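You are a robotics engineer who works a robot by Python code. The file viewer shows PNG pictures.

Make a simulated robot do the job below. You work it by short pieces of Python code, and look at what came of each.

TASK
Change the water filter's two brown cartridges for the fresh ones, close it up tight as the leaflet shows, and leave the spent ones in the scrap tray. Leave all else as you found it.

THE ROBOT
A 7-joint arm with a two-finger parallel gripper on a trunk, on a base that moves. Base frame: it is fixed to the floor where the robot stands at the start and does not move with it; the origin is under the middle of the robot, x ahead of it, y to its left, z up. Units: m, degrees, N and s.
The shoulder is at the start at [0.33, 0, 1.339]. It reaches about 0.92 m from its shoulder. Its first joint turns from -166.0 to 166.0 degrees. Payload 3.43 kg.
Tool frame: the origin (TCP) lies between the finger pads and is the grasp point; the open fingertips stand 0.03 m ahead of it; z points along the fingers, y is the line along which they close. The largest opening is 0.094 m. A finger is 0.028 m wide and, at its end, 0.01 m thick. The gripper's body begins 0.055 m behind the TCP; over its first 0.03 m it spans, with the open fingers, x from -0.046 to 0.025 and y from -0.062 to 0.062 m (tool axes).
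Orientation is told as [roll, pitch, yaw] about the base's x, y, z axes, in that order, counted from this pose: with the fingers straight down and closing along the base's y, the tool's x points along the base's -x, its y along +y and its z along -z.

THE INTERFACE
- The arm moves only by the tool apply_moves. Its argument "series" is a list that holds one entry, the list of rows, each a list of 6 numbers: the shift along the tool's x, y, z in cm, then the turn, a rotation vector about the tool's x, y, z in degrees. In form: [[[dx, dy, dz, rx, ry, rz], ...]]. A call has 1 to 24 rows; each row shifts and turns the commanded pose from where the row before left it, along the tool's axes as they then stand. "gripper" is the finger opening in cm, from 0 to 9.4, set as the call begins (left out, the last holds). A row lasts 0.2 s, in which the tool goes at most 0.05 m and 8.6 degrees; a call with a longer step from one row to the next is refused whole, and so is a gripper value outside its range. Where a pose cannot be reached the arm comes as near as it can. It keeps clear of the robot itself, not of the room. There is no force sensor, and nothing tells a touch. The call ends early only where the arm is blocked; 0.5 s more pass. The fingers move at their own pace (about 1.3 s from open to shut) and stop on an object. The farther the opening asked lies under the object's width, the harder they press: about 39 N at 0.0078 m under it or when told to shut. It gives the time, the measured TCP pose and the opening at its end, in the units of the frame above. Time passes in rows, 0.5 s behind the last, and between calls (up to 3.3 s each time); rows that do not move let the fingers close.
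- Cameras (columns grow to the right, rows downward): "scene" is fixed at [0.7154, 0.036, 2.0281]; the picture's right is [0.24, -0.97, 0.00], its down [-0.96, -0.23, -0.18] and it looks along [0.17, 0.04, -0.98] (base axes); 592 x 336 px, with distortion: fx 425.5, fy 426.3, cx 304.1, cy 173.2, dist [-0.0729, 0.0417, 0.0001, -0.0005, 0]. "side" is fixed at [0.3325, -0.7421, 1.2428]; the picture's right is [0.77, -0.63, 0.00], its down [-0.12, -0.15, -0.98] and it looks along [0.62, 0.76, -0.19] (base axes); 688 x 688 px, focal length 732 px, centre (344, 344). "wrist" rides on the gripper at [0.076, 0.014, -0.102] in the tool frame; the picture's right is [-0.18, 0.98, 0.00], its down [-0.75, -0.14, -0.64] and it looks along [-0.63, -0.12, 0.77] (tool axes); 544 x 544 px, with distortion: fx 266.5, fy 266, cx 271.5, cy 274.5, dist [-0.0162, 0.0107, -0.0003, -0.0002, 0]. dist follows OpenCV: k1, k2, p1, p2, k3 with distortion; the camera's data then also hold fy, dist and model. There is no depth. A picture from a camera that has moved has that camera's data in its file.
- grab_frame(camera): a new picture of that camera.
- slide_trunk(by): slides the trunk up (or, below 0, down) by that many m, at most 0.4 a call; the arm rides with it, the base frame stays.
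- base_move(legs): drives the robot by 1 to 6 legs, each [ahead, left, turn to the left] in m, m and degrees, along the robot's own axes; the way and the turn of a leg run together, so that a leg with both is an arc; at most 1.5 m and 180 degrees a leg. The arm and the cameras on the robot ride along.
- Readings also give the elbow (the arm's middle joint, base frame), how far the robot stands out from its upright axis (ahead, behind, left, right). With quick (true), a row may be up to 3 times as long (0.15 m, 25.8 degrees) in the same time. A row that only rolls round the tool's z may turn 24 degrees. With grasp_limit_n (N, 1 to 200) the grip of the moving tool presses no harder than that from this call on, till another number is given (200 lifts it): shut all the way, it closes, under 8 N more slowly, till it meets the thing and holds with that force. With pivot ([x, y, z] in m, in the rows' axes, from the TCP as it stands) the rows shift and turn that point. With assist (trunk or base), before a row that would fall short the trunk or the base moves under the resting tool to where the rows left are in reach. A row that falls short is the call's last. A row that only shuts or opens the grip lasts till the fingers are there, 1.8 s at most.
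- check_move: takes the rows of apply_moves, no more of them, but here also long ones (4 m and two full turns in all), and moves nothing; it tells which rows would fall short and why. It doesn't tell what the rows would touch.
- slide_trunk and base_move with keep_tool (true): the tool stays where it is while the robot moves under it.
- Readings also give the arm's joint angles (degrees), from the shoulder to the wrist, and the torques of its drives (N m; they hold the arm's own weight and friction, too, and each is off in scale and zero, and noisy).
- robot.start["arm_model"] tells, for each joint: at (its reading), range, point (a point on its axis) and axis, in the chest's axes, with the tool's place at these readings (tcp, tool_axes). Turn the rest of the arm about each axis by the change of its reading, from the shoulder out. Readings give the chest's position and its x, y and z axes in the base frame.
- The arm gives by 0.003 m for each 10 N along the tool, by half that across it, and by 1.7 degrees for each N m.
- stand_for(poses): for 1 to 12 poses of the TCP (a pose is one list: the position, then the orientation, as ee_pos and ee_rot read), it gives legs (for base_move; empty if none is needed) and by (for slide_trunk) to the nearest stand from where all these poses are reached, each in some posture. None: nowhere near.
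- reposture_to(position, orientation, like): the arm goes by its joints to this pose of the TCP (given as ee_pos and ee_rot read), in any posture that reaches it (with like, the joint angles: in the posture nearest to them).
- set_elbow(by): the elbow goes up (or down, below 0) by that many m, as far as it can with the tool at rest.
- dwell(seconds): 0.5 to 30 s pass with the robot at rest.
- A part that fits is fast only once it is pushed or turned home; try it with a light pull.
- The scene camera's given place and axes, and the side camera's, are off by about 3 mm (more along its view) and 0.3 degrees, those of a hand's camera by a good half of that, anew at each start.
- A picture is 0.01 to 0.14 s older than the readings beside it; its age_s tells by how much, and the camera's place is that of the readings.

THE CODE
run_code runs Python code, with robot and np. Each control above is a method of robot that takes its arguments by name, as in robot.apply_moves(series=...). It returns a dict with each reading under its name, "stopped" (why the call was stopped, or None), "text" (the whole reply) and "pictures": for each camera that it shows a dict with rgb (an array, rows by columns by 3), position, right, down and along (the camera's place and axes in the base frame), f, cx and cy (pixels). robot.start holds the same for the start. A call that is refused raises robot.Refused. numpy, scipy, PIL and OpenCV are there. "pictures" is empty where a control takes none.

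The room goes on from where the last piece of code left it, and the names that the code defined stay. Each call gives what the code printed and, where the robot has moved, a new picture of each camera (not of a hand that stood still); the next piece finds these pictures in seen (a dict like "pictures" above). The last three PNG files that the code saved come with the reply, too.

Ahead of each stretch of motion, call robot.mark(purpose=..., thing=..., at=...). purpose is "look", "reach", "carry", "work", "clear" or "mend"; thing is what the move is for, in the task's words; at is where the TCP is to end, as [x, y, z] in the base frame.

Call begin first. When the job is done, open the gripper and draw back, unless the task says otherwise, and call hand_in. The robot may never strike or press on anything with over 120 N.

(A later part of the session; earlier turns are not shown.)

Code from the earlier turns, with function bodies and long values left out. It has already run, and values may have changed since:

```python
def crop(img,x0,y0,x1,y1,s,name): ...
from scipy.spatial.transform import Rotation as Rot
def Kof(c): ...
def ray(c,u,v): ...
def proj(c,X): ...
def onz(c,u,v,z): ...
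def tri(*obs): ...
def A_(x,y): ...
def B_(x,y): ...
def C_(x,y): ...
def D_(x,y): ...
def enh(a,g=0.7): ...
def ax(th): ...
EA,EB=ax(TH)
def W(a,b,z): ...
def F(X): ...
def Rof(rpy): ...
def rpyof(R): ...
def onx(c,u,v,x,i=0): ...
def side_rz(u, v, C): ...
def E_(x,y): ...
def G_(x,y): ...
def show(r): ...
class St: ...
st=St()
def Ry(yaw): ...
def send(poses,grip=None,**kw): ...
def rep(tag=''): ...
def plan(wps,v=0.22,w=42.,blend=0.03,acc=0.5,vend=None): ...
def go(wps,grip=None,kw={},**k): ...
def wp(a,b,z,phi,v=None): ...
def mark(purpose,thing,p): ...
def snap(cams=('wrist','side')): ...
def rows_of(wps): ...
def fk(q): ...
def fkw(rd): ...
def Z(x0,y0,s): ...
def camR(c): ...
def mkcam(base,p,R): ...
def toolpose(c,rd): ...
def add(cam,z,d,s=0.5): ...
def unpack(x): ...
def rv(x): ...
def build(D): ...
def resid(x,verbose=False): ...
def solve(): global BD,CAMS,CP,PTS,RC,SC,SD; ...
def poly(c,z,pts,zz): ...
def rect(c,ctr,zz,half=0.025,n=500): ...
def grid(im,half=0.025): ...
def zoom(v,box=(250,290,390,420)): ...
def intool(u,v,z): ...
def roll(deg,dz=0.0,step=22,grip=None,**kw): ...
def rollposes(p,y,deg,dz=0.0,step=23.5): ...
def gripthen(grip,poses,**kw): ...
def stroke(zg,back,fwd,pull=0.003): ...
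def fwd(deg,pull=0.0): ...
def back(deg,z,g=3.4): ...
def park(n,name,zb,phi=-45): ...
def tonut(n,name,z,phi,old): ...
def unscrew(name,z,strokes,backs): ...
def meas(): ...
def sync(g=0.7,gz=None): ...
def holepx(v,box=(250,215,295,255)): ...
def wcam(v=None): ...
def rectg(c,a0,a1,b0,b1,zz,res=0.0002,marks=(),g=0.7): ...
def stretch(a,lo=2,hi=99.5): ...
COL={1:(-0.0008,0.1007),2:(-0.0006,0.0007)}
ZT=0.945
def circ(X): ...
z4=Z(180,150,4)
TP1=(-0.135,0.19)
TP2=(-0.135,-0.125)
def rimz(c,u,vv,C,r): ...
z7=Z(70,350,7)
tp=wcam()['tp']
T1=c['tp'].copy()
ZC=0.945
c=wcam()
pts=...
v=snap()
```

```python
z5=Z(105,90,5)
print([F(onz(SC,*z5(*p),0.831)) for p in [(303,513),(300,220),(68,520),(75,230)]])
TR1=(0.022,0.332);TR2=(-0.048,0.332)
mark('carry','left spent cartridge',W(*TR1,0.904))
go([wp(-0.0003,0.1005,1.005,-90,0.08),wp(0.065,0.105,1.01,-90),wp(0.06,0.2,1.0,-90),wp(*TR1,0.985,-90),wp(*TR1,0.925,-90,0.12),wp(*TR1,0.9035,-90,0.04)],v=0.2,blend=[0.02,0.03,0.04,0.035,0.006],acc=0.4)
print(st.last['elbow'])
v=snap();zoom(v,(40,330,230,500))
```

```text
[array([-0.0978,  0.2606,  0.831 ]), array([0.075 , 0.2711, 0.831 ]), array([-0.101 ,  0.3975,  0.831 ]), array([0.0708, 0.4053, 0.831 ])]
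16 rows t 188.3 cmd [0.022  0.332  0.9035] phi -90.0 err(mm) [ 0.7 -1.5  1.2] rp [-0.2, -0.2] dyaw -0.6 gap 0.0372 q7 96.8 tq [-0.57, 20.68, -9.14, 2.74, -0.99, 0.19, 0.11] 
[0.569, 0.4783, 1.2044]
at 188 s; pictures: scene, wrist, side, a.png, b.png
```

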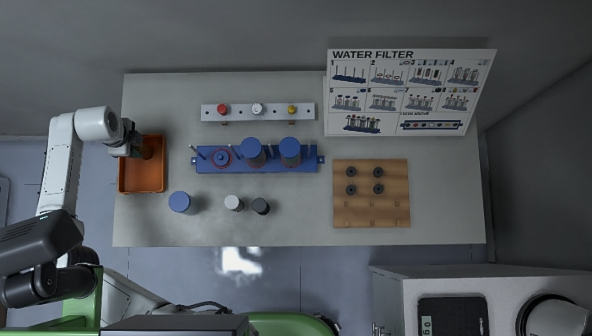

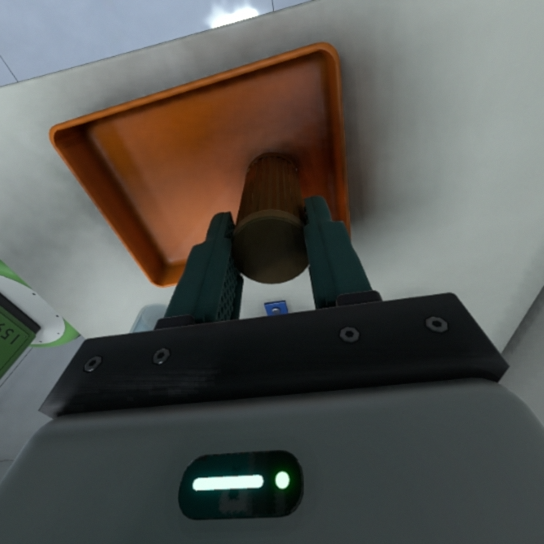

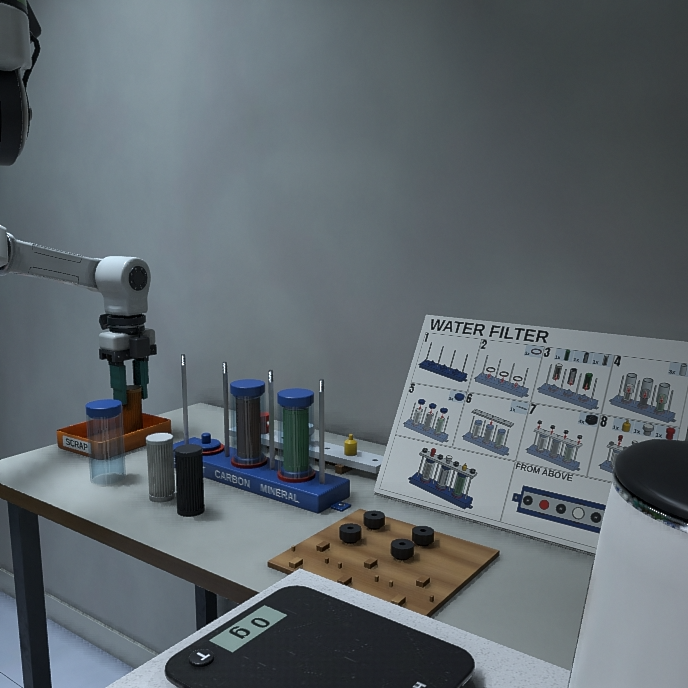

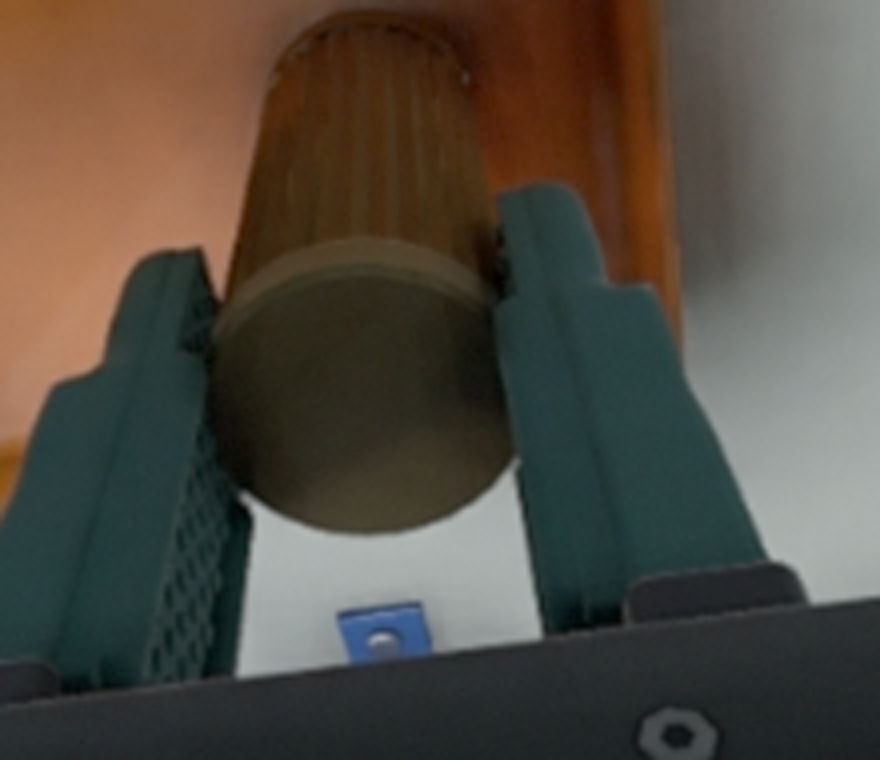

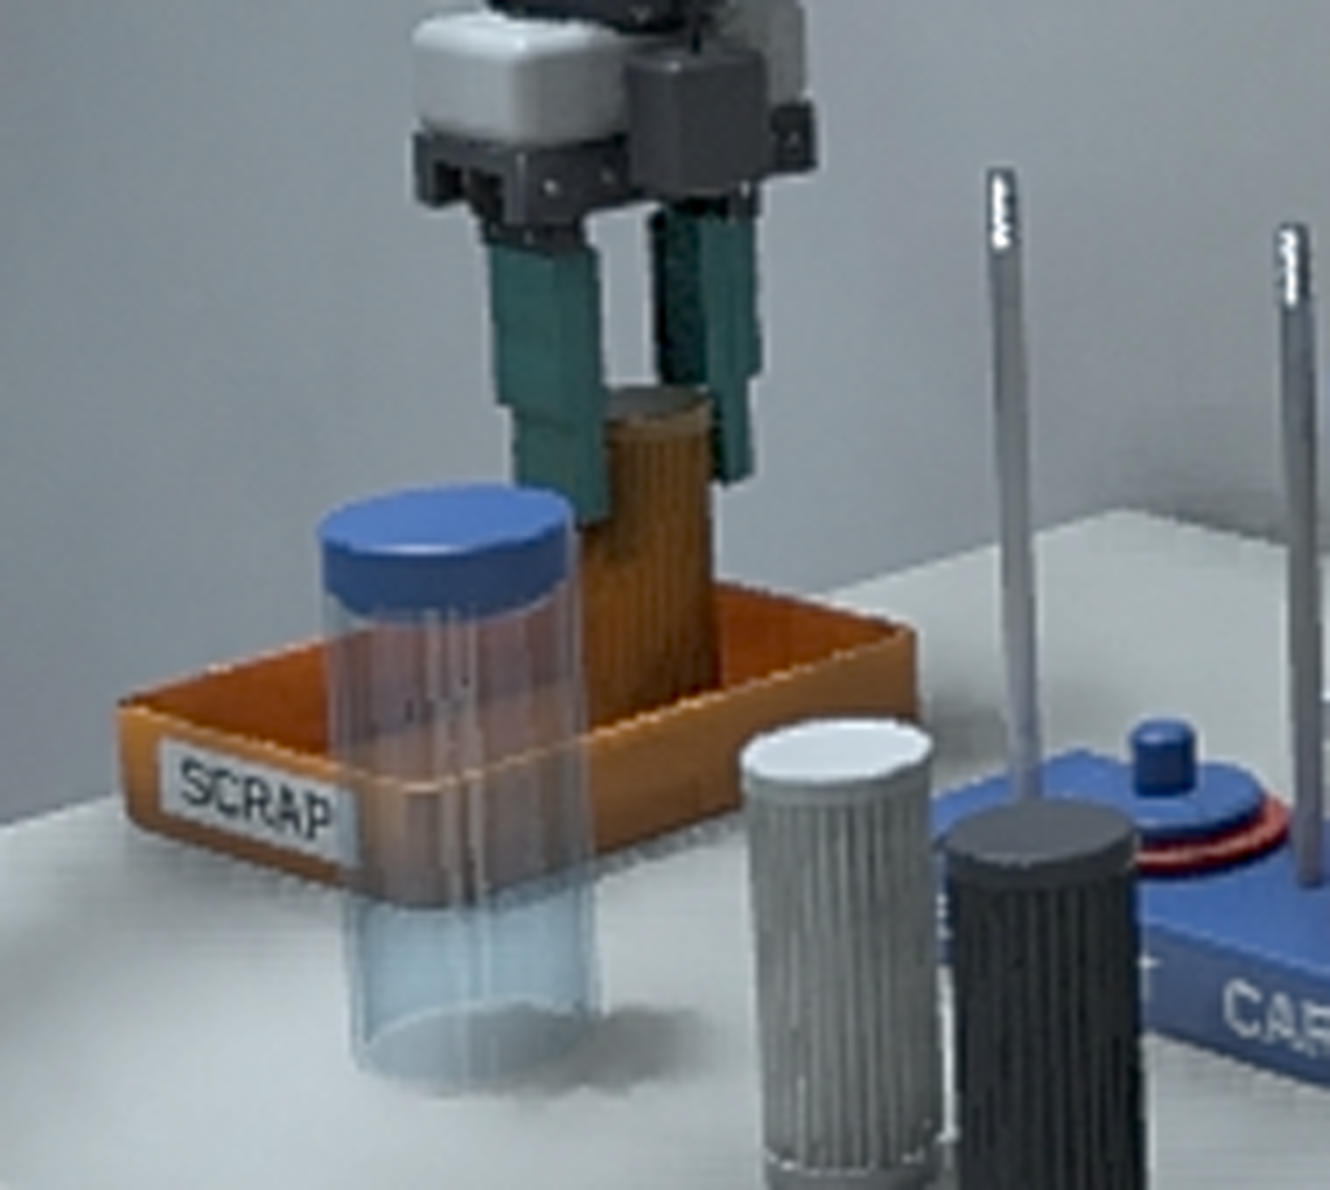

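```python
z7=Z(40,330,7); tp=wcam()['tp']; print(F(tp),'top',rimz(SD,*z7(645,386),tp,-0.0195),'spigot',rimz(SD,*z7(1163,719),W(*COL[1],0),-0.0075),rimz(SD,*z7(1165,797),W(*COL[1],0),0.0075))
mark('clear','left spent cartridge',st.p); send([(st.p.copy(),st.yaw)],grip=6.8); rep('open')
v=snap(); sync(0.6)
mark('reach','middle tube with its cap',W(*COL[2],ZT))
go([wp(*TR1,0.99,-90),wp(0.012,0.23,1.055,-90),wp(*COL[2],1.055,-90),wp(*COL[2],0.99,-90,0.15),wp(*COL[2],ZT,-90,0.08)],blend=[0.03,0.05,0.03,0.01])
v=snap();sync(0.7);zoom(v,(170,310,320,480))
```

```text
[0.0235 0.3312 0.9052] top 0.9005786654277301 spigot 0.8590994748350377 0.8441111444708147
open t 189.2 cmd [0.022  0.332  0.9035] phi -90.0 err(mm) [ 0.9 -1.4  0.7] rp [-0.3, -0.2] dyaw -0.6 gap 0.0683 q7 96.9 tq [-0.62, 21.21, -9.16, 3.46, -0.95, 0.09, 0.07] 
sync [ 1.6 -0.9  1. ] [-0.29 -0.22]
16 rows t 192.9 cmd [-0.0006  0.0007  0.945 ] phi -90.0 err(mm) [-1.9 -0.7 -2.3] rp [-0.1, -0.1] dyaw -0.6 gap 0.0683 q7 42.1 tq [-0.95, 16.55, -9.53, 4.32, -1.03, 0.18, 0.05] 
sync [-1.8 -0.3 -1.8] [-0.11 -0.13]
at 193 s; pictures: scene, wrist, side, a.png, b.png
```

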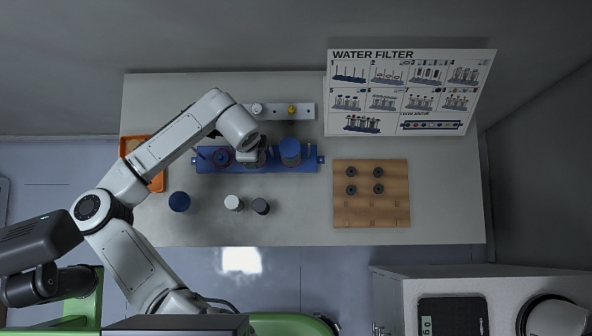

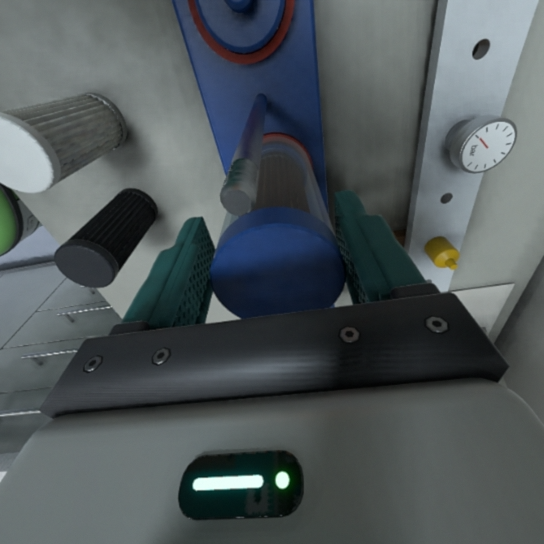

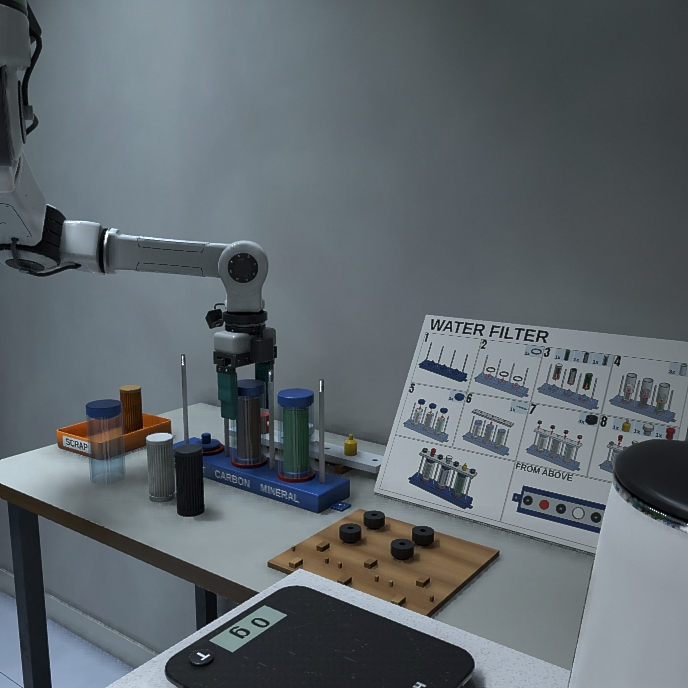

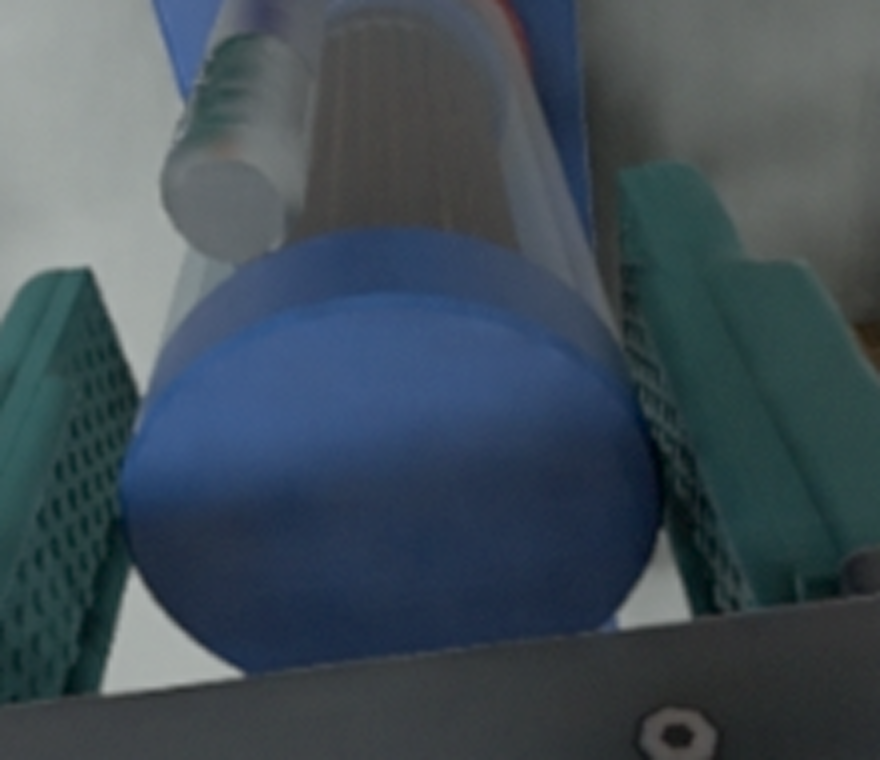

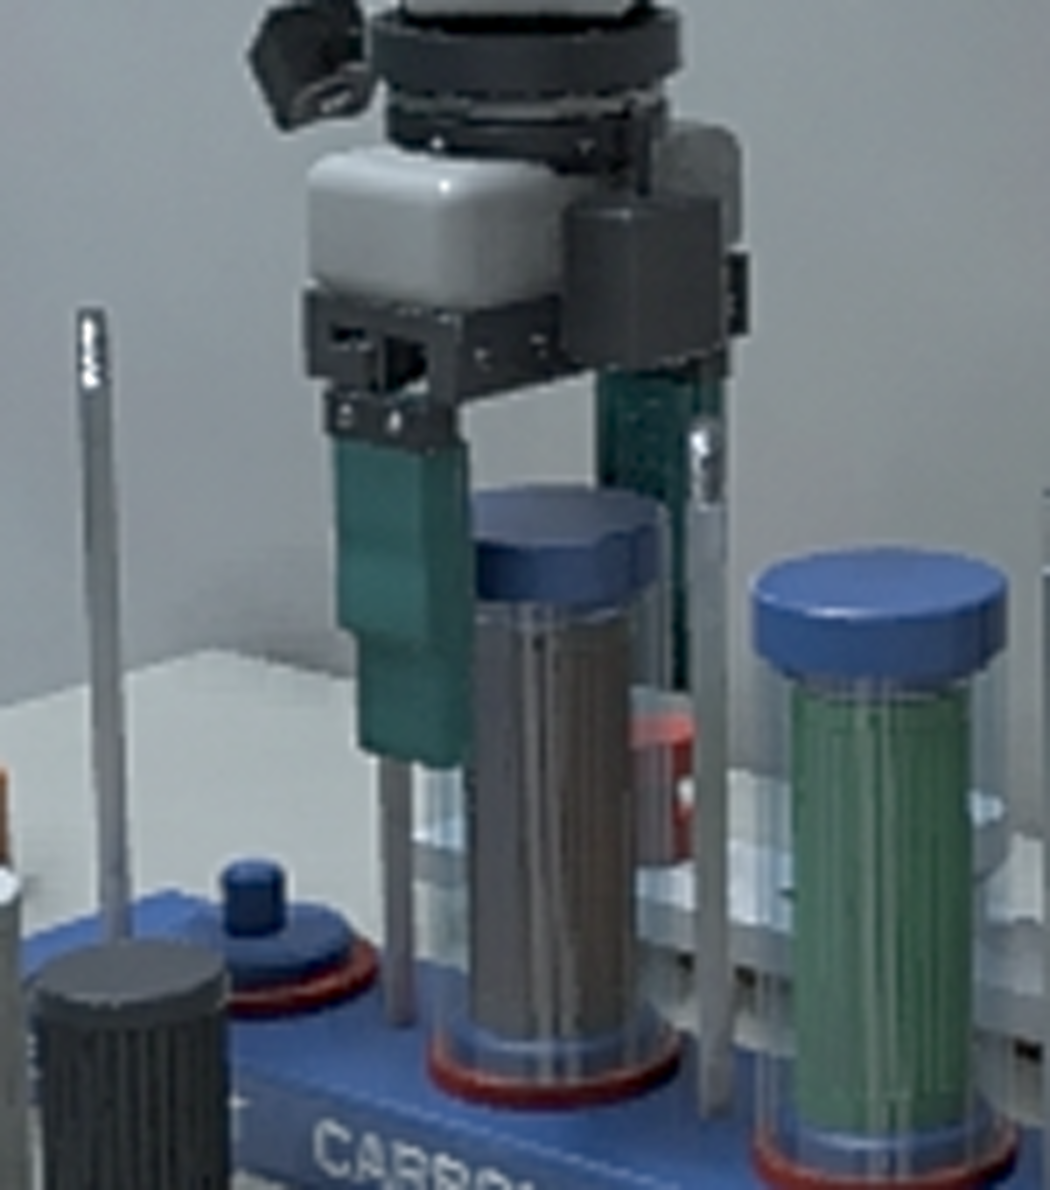

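```python
st.tilt=np.zeros(3)
def send(poses,grip=None,**kw):
    out=None
    ys=np.r_[st.yaw,[y for _,y in poses]]
    moving=np.linalg.norm(np.array(poses[-1][0])-st.p)>0.02
    level=np.abs(np.diff(ys)).max()<8.5 and (moving or kw.pop('level',False))
    kw.pop('level',None)
    t0=st.tilt.copy();N=len(poses)
    for i in range(0,N,24):
        rows=[];p,y,tl=st.p.copy(),st.yaw,st.tilt.copy()
        for j,(q,yy) in enumerate(poses[i:i+24]):
            tn=t0*(1-(i+j+1)/N) if level else tl
            R1=rv(tl)@Ry(y);R2=rv(tn)@Ry(yy)
            d=R1.T@(np.array(q)-p)*100
            w=np.degrees(Rot.from_matrix(R1.T@R2).as_rotvec()) if level else np.array([0,0,-(yy-y)])
            rows.append([round(float(x),5)+0.0 for x in np.r_[d,w]])
            p,y,tl=np.array(q,float),yy,tn
        a=dict(series=[rows],**kw)
        if grip is not None and i==0: a['gripper']=float(grip)
        out=robot.apply_moves(**a)
        st.p,st.yaw,st.tilt=p,y,tl; st.last=out
        st.log.append((st.p.copy(),st.yaw,{k:v for k,v in out.items() if k!='pictures'}))
        if out['stopped']: print('STOPPED',out['text']); break
    return out
def sync(g=0.7,gz=None,gr=0.6):
    p,R=meas(); d=p-st.p; st.p=st.p+d*np.array([g,g,g if gz is None else gz])
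    e=np.degrees(Rot.from_matrix(R@(rv(st.tilt)@Ry(st.yaw)).T).as_rotvec())
    st.tilt=st.tilt+gr*np.r_[e[:2],0]; st.yaw+=gr*e[2]
    print('sync',np.round([d@EA*1e3,d@EB*1e3,d[2]*1e3],1),np.round(e,2))
sync(0.5,gr=0.9)
c=wcam()
pts=[(122,495),(145,580),(215,650),(625,610),(655,550),(663,490),(620,395),(530,322),(390,293),(260,322),(155,410)]
print('tool',circ([intool(*z4(*p),c['tp'][2]-0.9625) for p in pts]),'world',circ([F(onz(c,*z4(*p),0.9625)) for p in pts]),F(c['tp']))
mark('reach','middle tube with its cap',W(*COL[2],ZT))
send([wp(*COL[2],ZT,-90)],level=True);rep()
send([(st.p.copy(),st.yaw)],grip=0);rep('closed')
vt2=snap()
mark('carry','middle tube with its cap',W(*TP2,0.909))
go([wp(*COL[2],0.965,-90,0.04),wp(*COL[2],1.088,-90,0.1),wp(-0.085,-0.008,1.088,-90),wp(*TP2,1.04,-90),wp(*TP2,0.935,-90,0.15),wp(*TP2,0.909,-90,0.04)],v=0.18,blend=[0.005,0.022,0.035,0.04,0.008],acc=0.4)
print(st.last['elbow'])
v=snap();zoom(v,(140,370,330,560))
```

```text
sync [-0.5 -0.1 -0.5] [-0.15  0.08 -0.48]
tool (array([-0.0001,  0.0029]), np.float64(0.0275), np.float64(0.00033)) world (array([0.0005, 0.0004]), np.float64(0.0275), np.float64(0.00032)) [-0.0024  0.0004  0.9432]
 t 193.6 cmd [-0.0006  0.0007  0.945 ] phi -90.0 err(mm) [-0.4  0.8 -0.1] rp [-0.1, 0.0] dyaw -0.1 gap 0.0683 q7 41.7 tq [-0.56, 16.5, -9.84, 4.11, -1.03, 0.09, 0.02] 
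closed t 194.9 cmd [-0.0006  0.0007  0.945 ] phi -90.0 err(mm) [-0.3  2.4  0.2] rp [-0.2, 0.0] dyaw -0.1 gap 0.0559 q7 41.9 tq [-0.57, 16.92, -9.48, 4.32, -0.97, 0.18, 0.01] 
21 rows t 199.5 cmd [-0.135 -0.125  0.909] phi -90.0 err(mm) [-0.8 -0.   0. ] rp [0.1, 0.0] dyaw 0.2 gap 0.0559 q7 10.3 tq [-0.47, 13.16, -8.35, 5.53, -1.01, 0.11, 0.05] 
[0.7268, 0.3876, 1.1539]
at 200 s; pictures: scene, wrist, side, a.png, b.png
```

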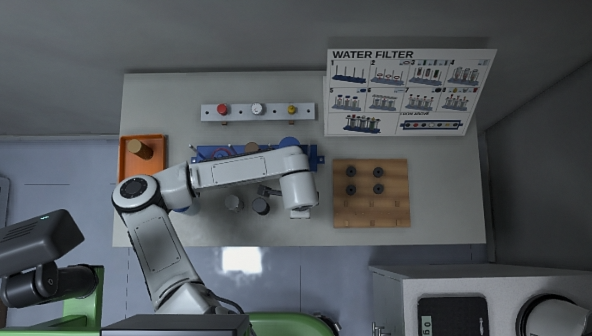

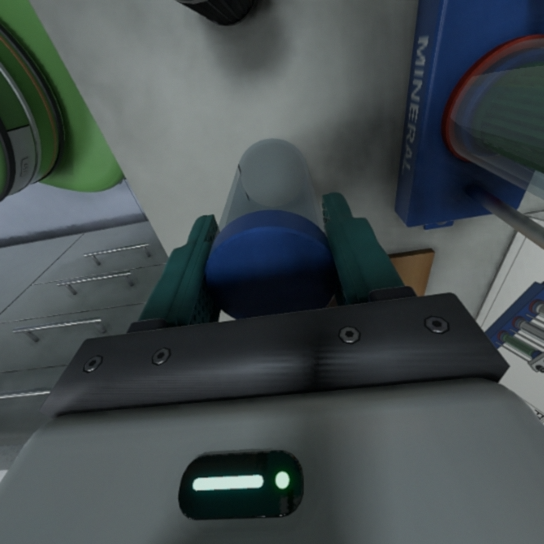

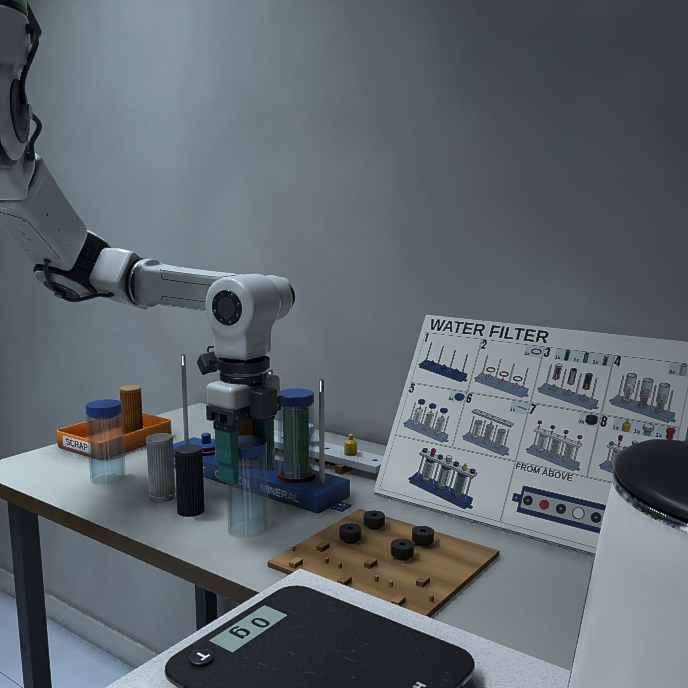

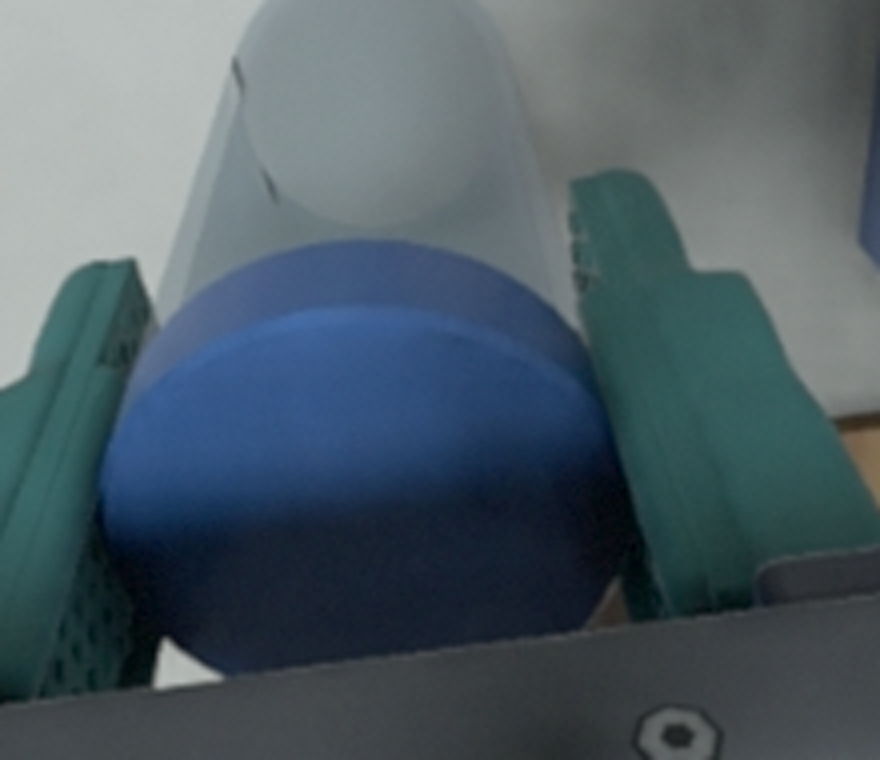

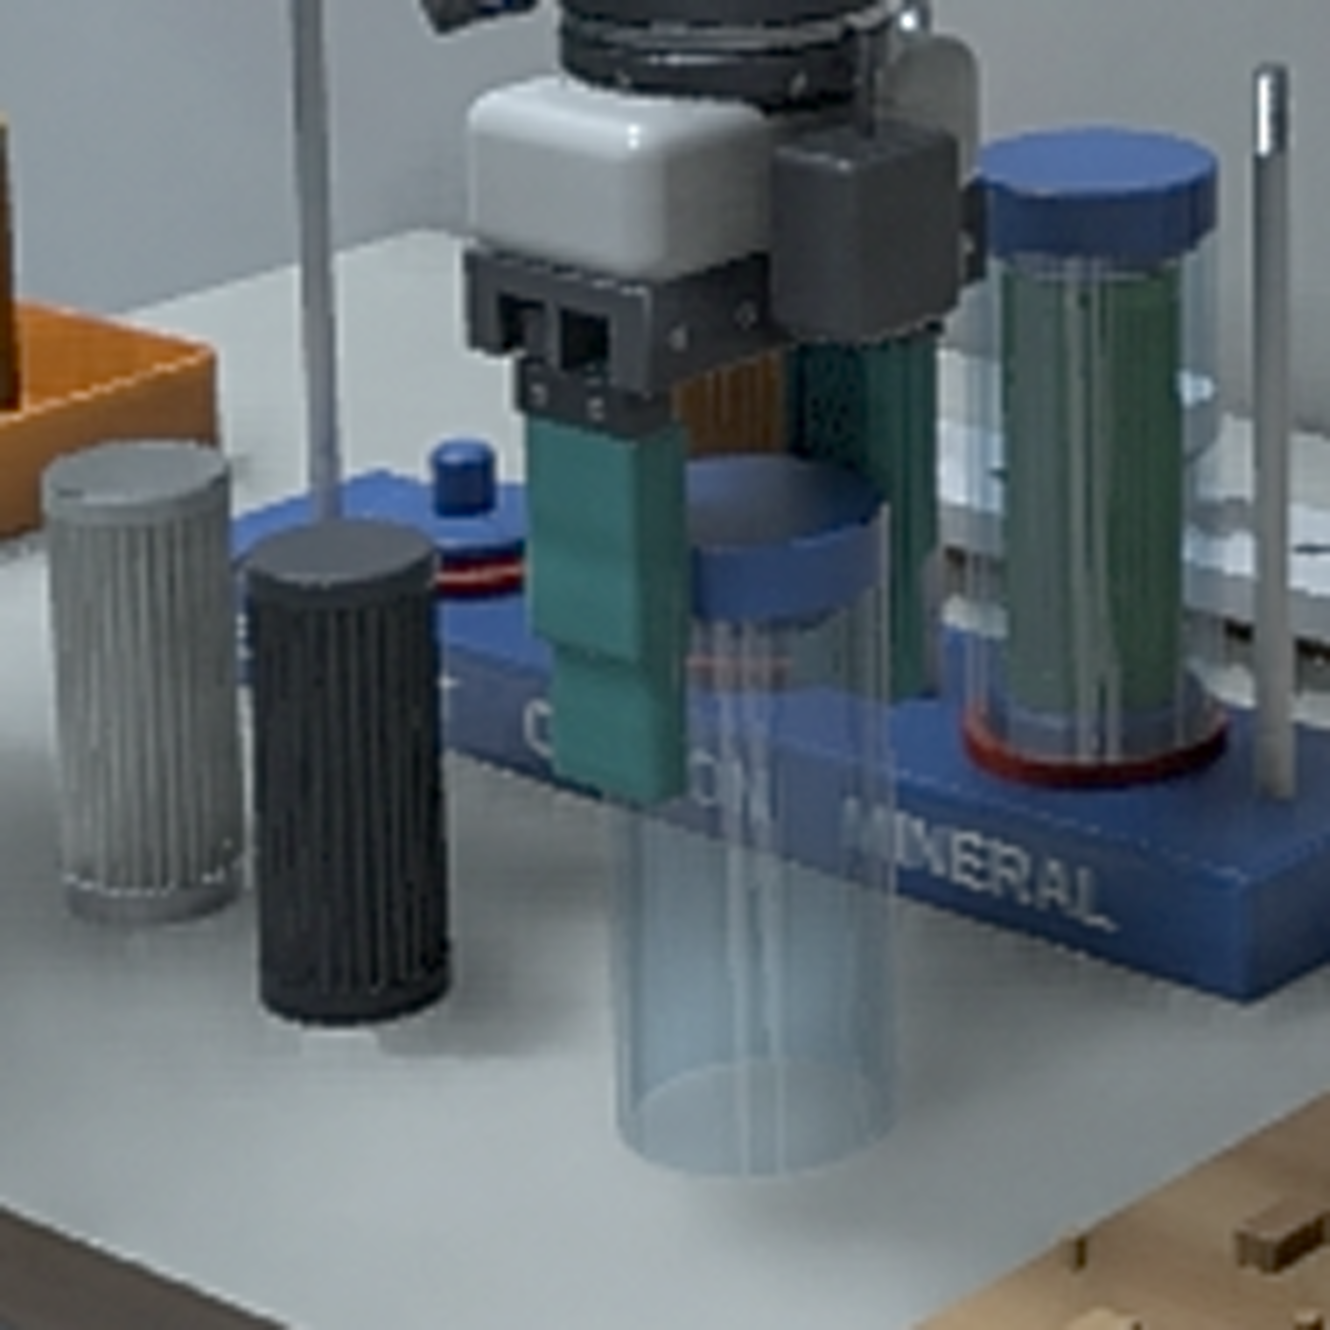

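```python
z7=Z(140,370,7); tp=wcam()['tp']; print(F(tp),'foot',rimz(SD,*z7(757,1180),tp,0.028))
mark('clear','middle tube with its cap',st.p); send([(st.p.copy(),st.yaw)],grip=6.6); rep('open')
v=snap(); sync(0.6); c=wcam(); T2=c['tp'].copy(); vT2=v
mark('reach','middle spent cartridge',W(*COL[2],ZC))
go([wp(*TP2,1.0,-90),wp(-0.08,-0.015,1.035,-90),wp(*COL[2],1.02,-90),wp(*COL[2],ZC,-90,0.1)],blend=[0.03,0.03,0.025])
v=snap();sync(0.7);vC2=v;zoom(v,(170,310,320,550))
```

```text
[-0.1356 -0.1253  0.909 ] foot 0.798563329135413
open t 200.5 cmd [-0.135 -0.125  0.909] phi -90.0 err(mm) [-0.5  0.  -0.4] rp [0.0, 0.0] dyaw 0.2 gap 0.0658 q7 10.3 tq [-0.66, 13.03, -8.35, 5.5, -0.94, 0.17, 0.07] 
sync [-0.6 -0.5 -0.3] [-0.07 -0.04  0.16]
12 rows t 203.4 cmd [-0.0006  0.0007  0.945 ] phi -90.0 err(mm) [-0.8 -0.4 -0.8] rp [0.0, 0.1] dyaw 0.2 gap 0.0658 q7 40.9 tq [-0.68, 16.43, -9.63, 3.97, -0.94, 0.24, 0.12] 
sync [-0.   0.4 -0.5] [0.05 0.04 0.12]
at 203 s; pictures: scene, wrist, side, a.png, b.png
```

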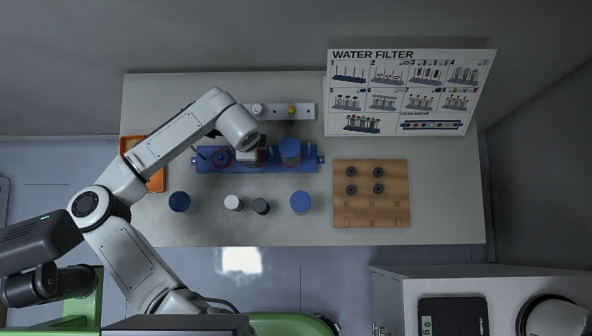

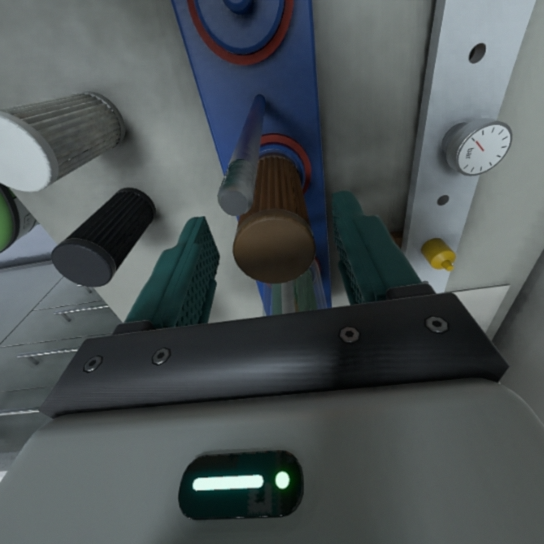

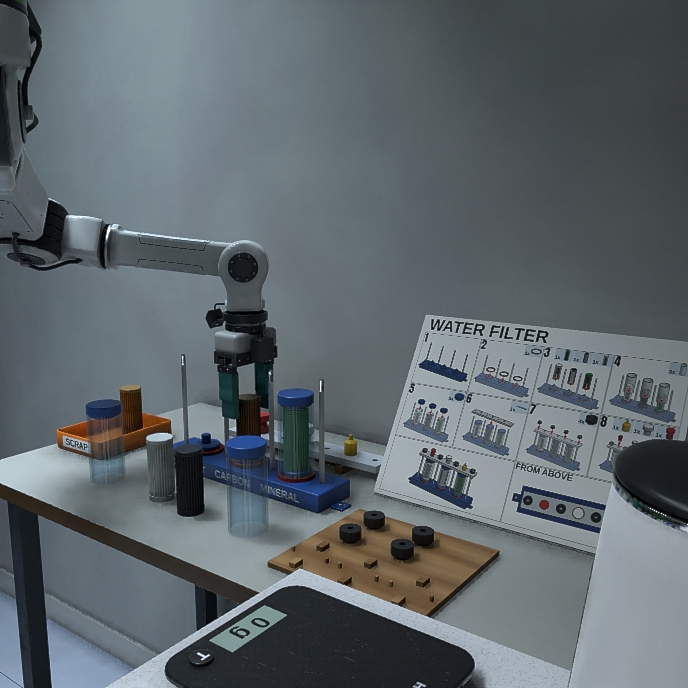

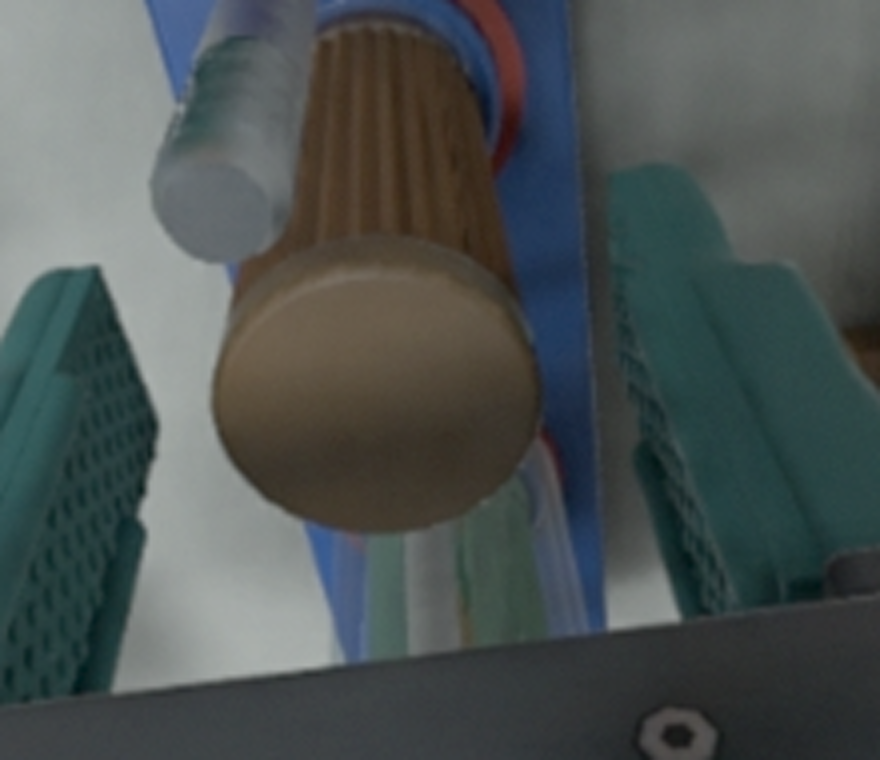

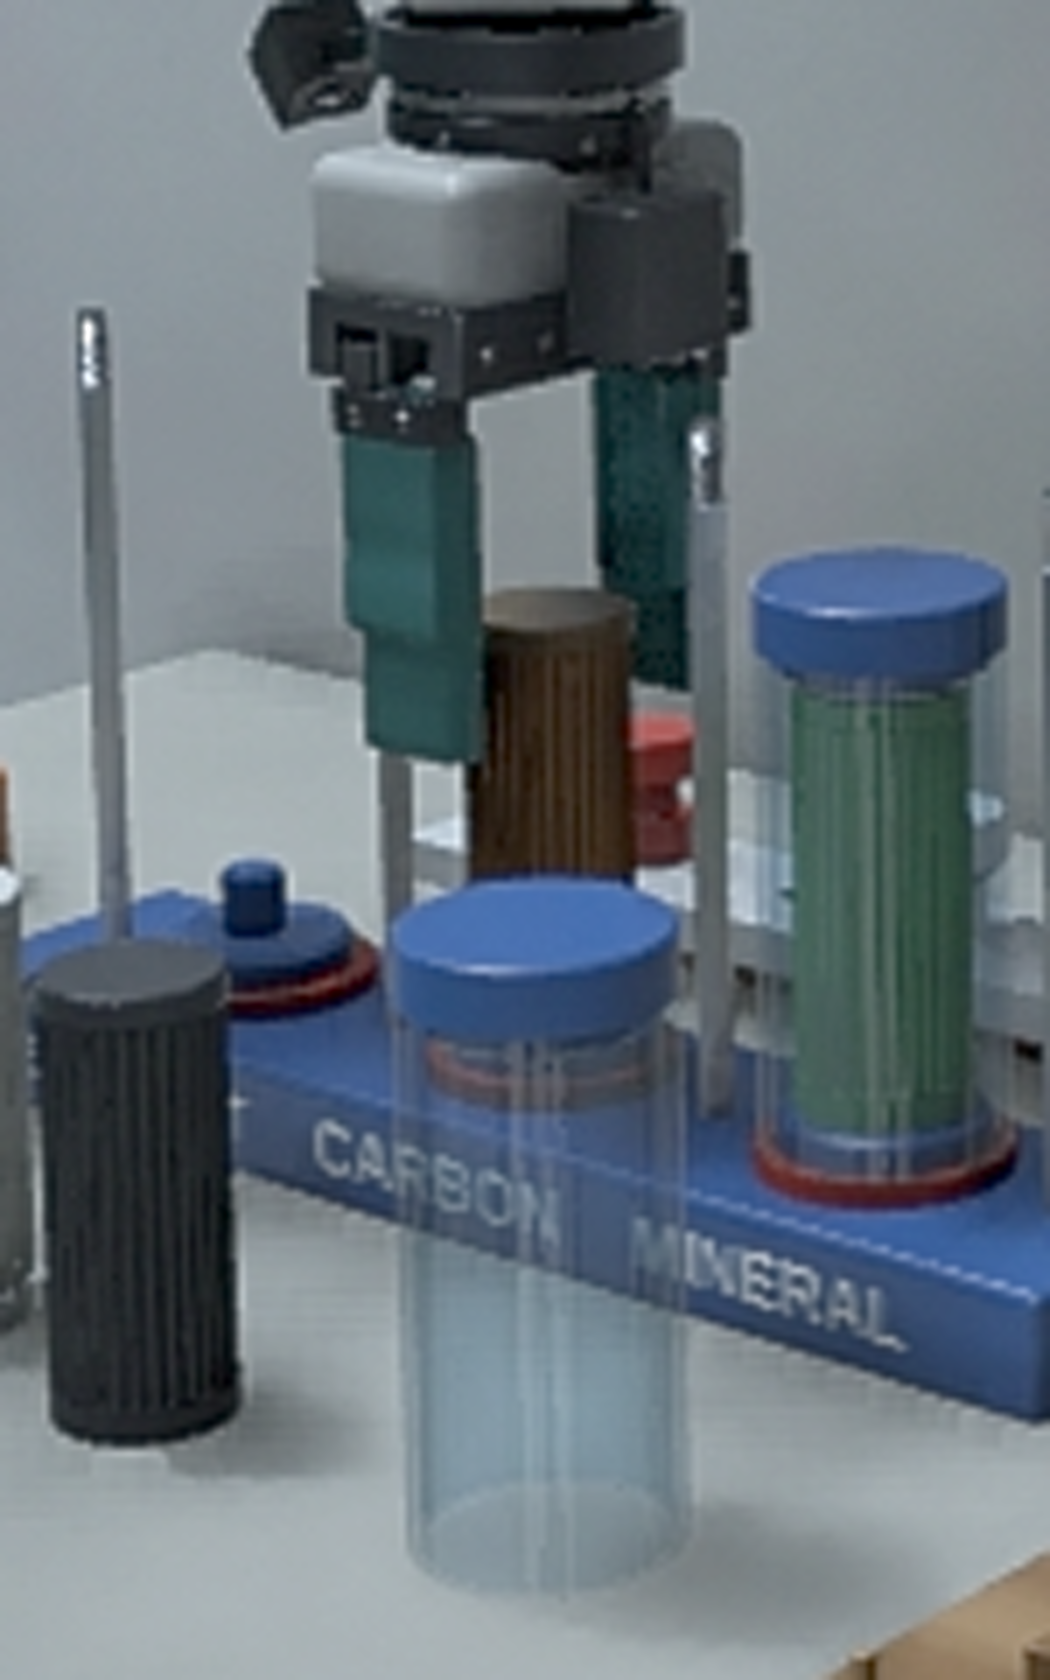

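```python
c=wcam()
pts=[(214,398),(236,465),(300,516),(382,533),(470,507),(525,450),(540,390),(510,320),(450,279),(380,267),(300,285),(240,335)]
print('tool',circ([intool(*z4(*p),c['tp'][2]-0.9398) for p in pts]),'world',circ([F(onz(c,*z4(*p),0.9398)) for p in pts]),F(c['tp']))
COL={1:(-0.0003,0.1),2:(0.0002,0.0)}
mark('reach','middle spent cartridge',W(*COL[2],ZC))
send([wp(*COL[2],ZC,-90)],grip=0)
if st.last['finger_gap']>0.041: send([(st.p.copy(),st.yaw)],grip=0)
rep('closed')
mark('carry','middle spent cartridge',W(*TR2,0.904))
go([wp(*COL[2],0.965,-90,0.05),wp(*COL[2],1.01,-90,0.1),wp(-0.066,0.005,1.02,-90),wp(-0.062,0.24,1.01,-90),wp(*TR2,0.985,-90),wp(*TR2,0.925,-90,0.12),wp(*TR2,0.904,-90,0.04)],v=0.2,blend=[0.005,0.02,0.03,0.04,0.035,0.006],acc=0.4)
print(st.last['elbow'])
v=snap();zoom(v,(40,330,230,500))
```

```text
tool (array([-0.0015,  0.0011]), np.float64(0.0195), np.float64(0.00017)) world (array([ 0.0005, -0.0003]), np.float64(0.0195), np.float64(0.00018)) [-0.0006  0.0011  0.9445]
closed t 204.2 cmd [ 0.0002 -0.      0.945 ] phi -90.0 err(mm) [1.4 0.8 1. ] rp [0.1, 0.0] dyaw 0.2 gap 0.0374 q7 40.8 tq [-0.05, 16.99, -9.53, 3.21, -0.89, 0.09, 0.12] 
19 rows t 208.5 cmd [-0.048  0.332  0.904] phi -90.0 err(mm) [-1.2  0.8  1.7] rp [0.1, 0.1] dyaw 0.1 gap 0.0373 q7 92.0 tq [-0.41, 19.89, -10.03, 2.66, -1.05, 0.14, 0.03] 
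[0.4946, 0.4829, 1.2185]
at 208 s; pictures: scene, wrist, side, a.png, b.png
```

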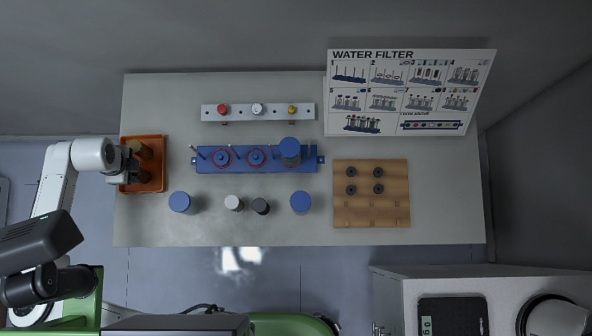

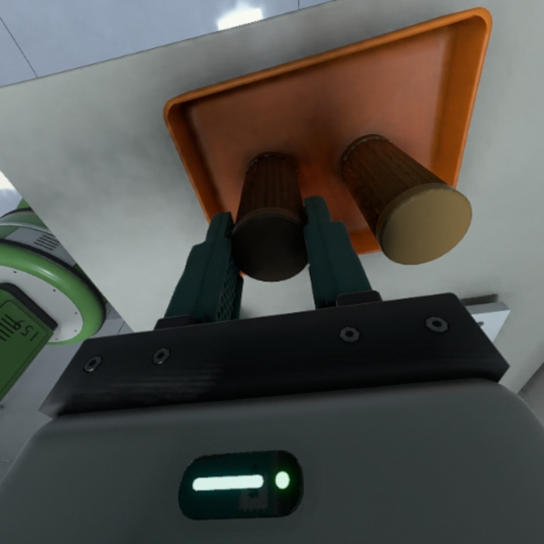

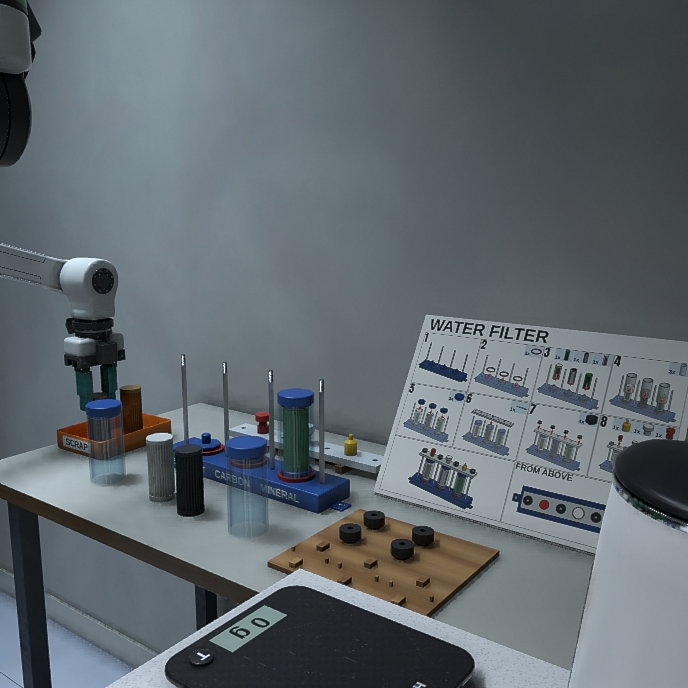

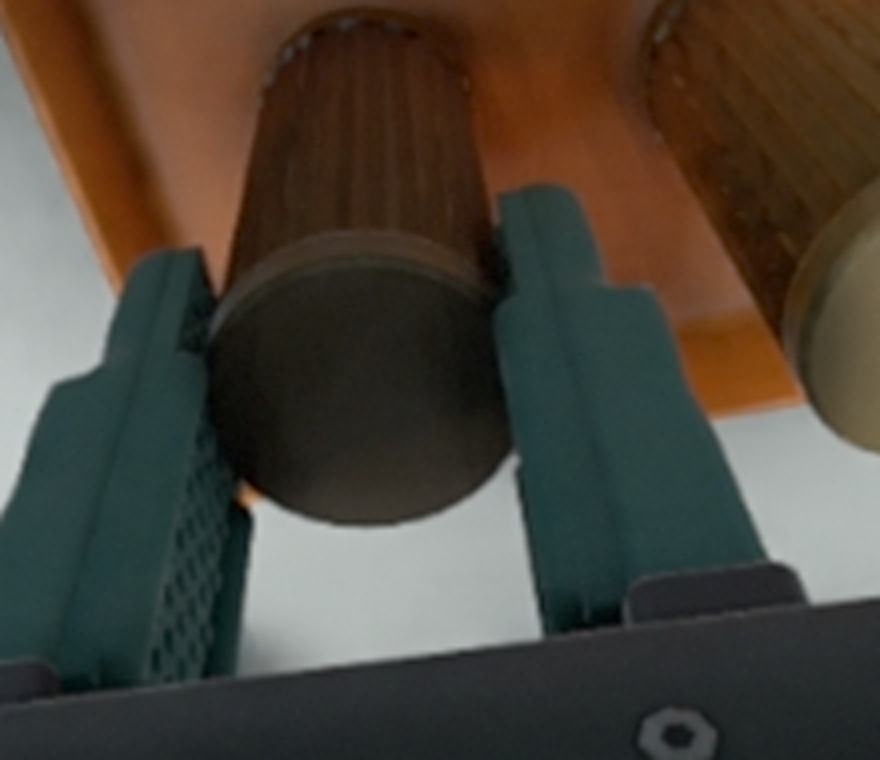

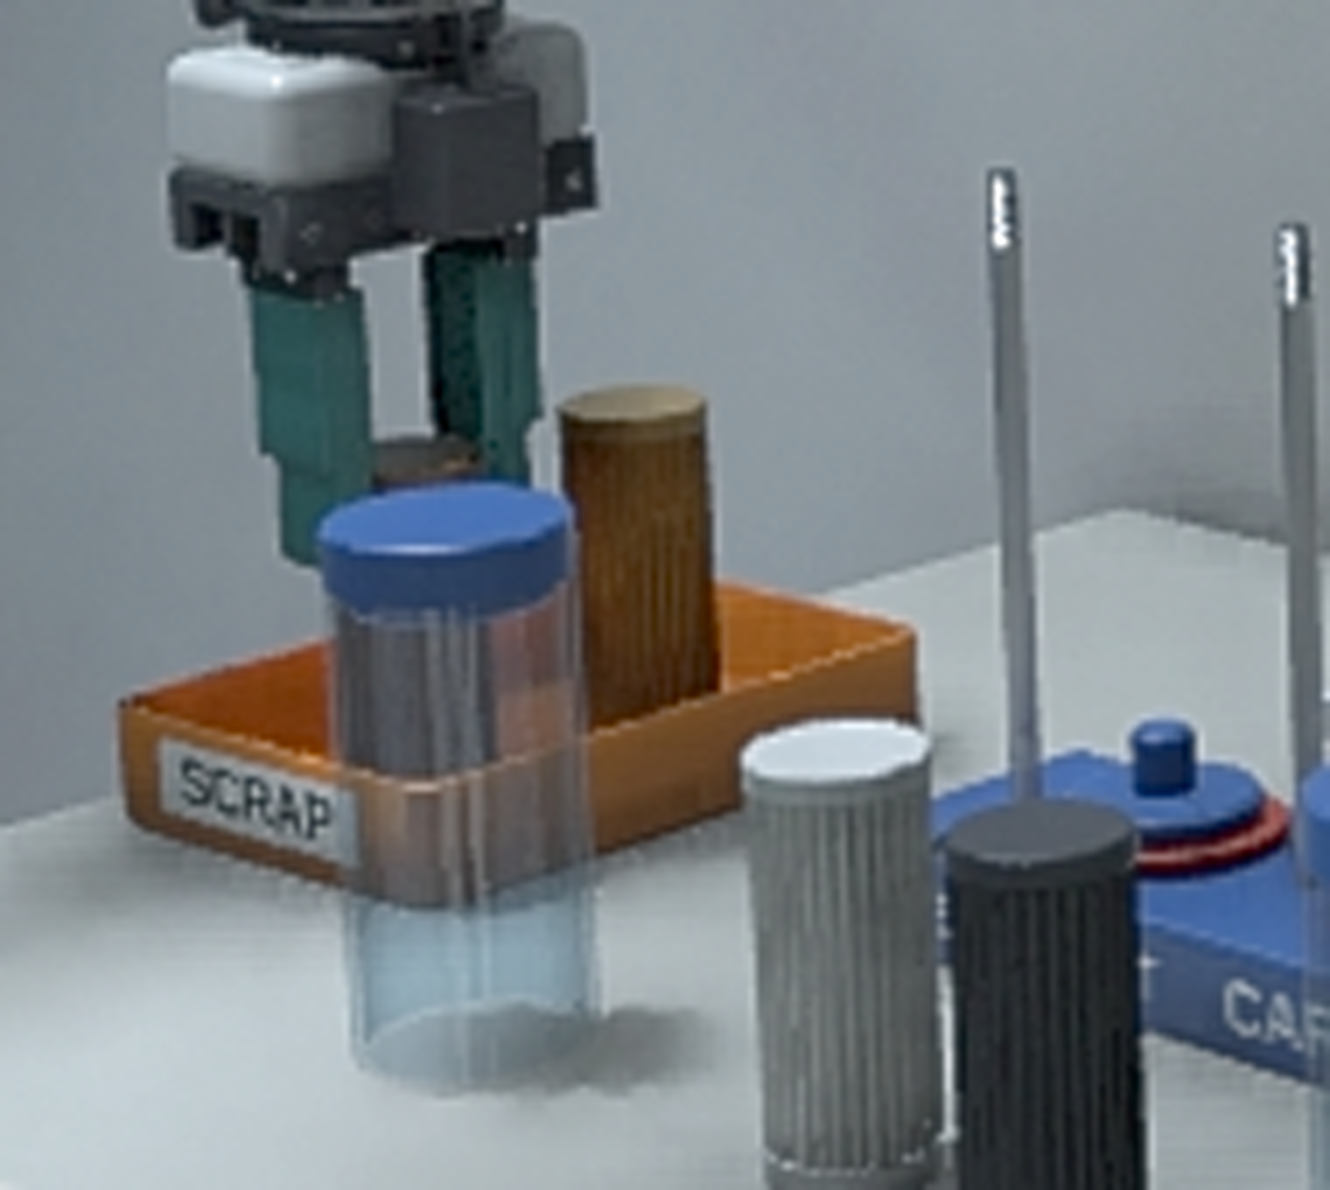

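```python
mark('clear','middle spent cartridge',st.p); send([(st.p.copy(),st.yaw)],grip=5.2); rep('open')
v=snap(); sync(0.5)
WH=(-0.1336,0.0584); BK=(-0.1423,-0.017); ZF=0.9018
mark('reach','fresh white cartridge',W(*WH,ZF))
go([wp(*TR2,0.985,-90),wp(-0.095,0.2,1.0,-90),wp(*WH,0.985,-90),wp(*WH,ZF,-90,0.1)],blend=[0.035,0.05,0.035])
v=snap();sync(0.7);zoom(v,(90,350,240,520))
```

```text
open t 209.4 cmd [-0.048  0.332  0.904] phi -90.0 err(mm) [-1.   1.   1.2] rp [0.1, 0.0] dyaw 0.1 gap 0.052 q7 92.1 tq [-0.8, 19.45, -9.72, 2.61, -1.03, 0.18, 0.1] 
sync [0.  1.4 1.4] [-0.03 -0.12  0.06]
13 rows t 212.4 cmd [-0.1336  0.0584  0.9018] phi -90.0 err(mm) [-0.1  0.2  0.4] rp [0.1, 0.0] dyaw 0.1 gap 0.052 q7 41.3 tq [-1.17, 13.2, -8.05, 5.17, -0.96, 0.2, 0.01] 
sync [-0.1  1.   0.7] [-0.   -0.04  0.09]
at 212 s; pictures: scene, wrist, side, a.png, b.png
```

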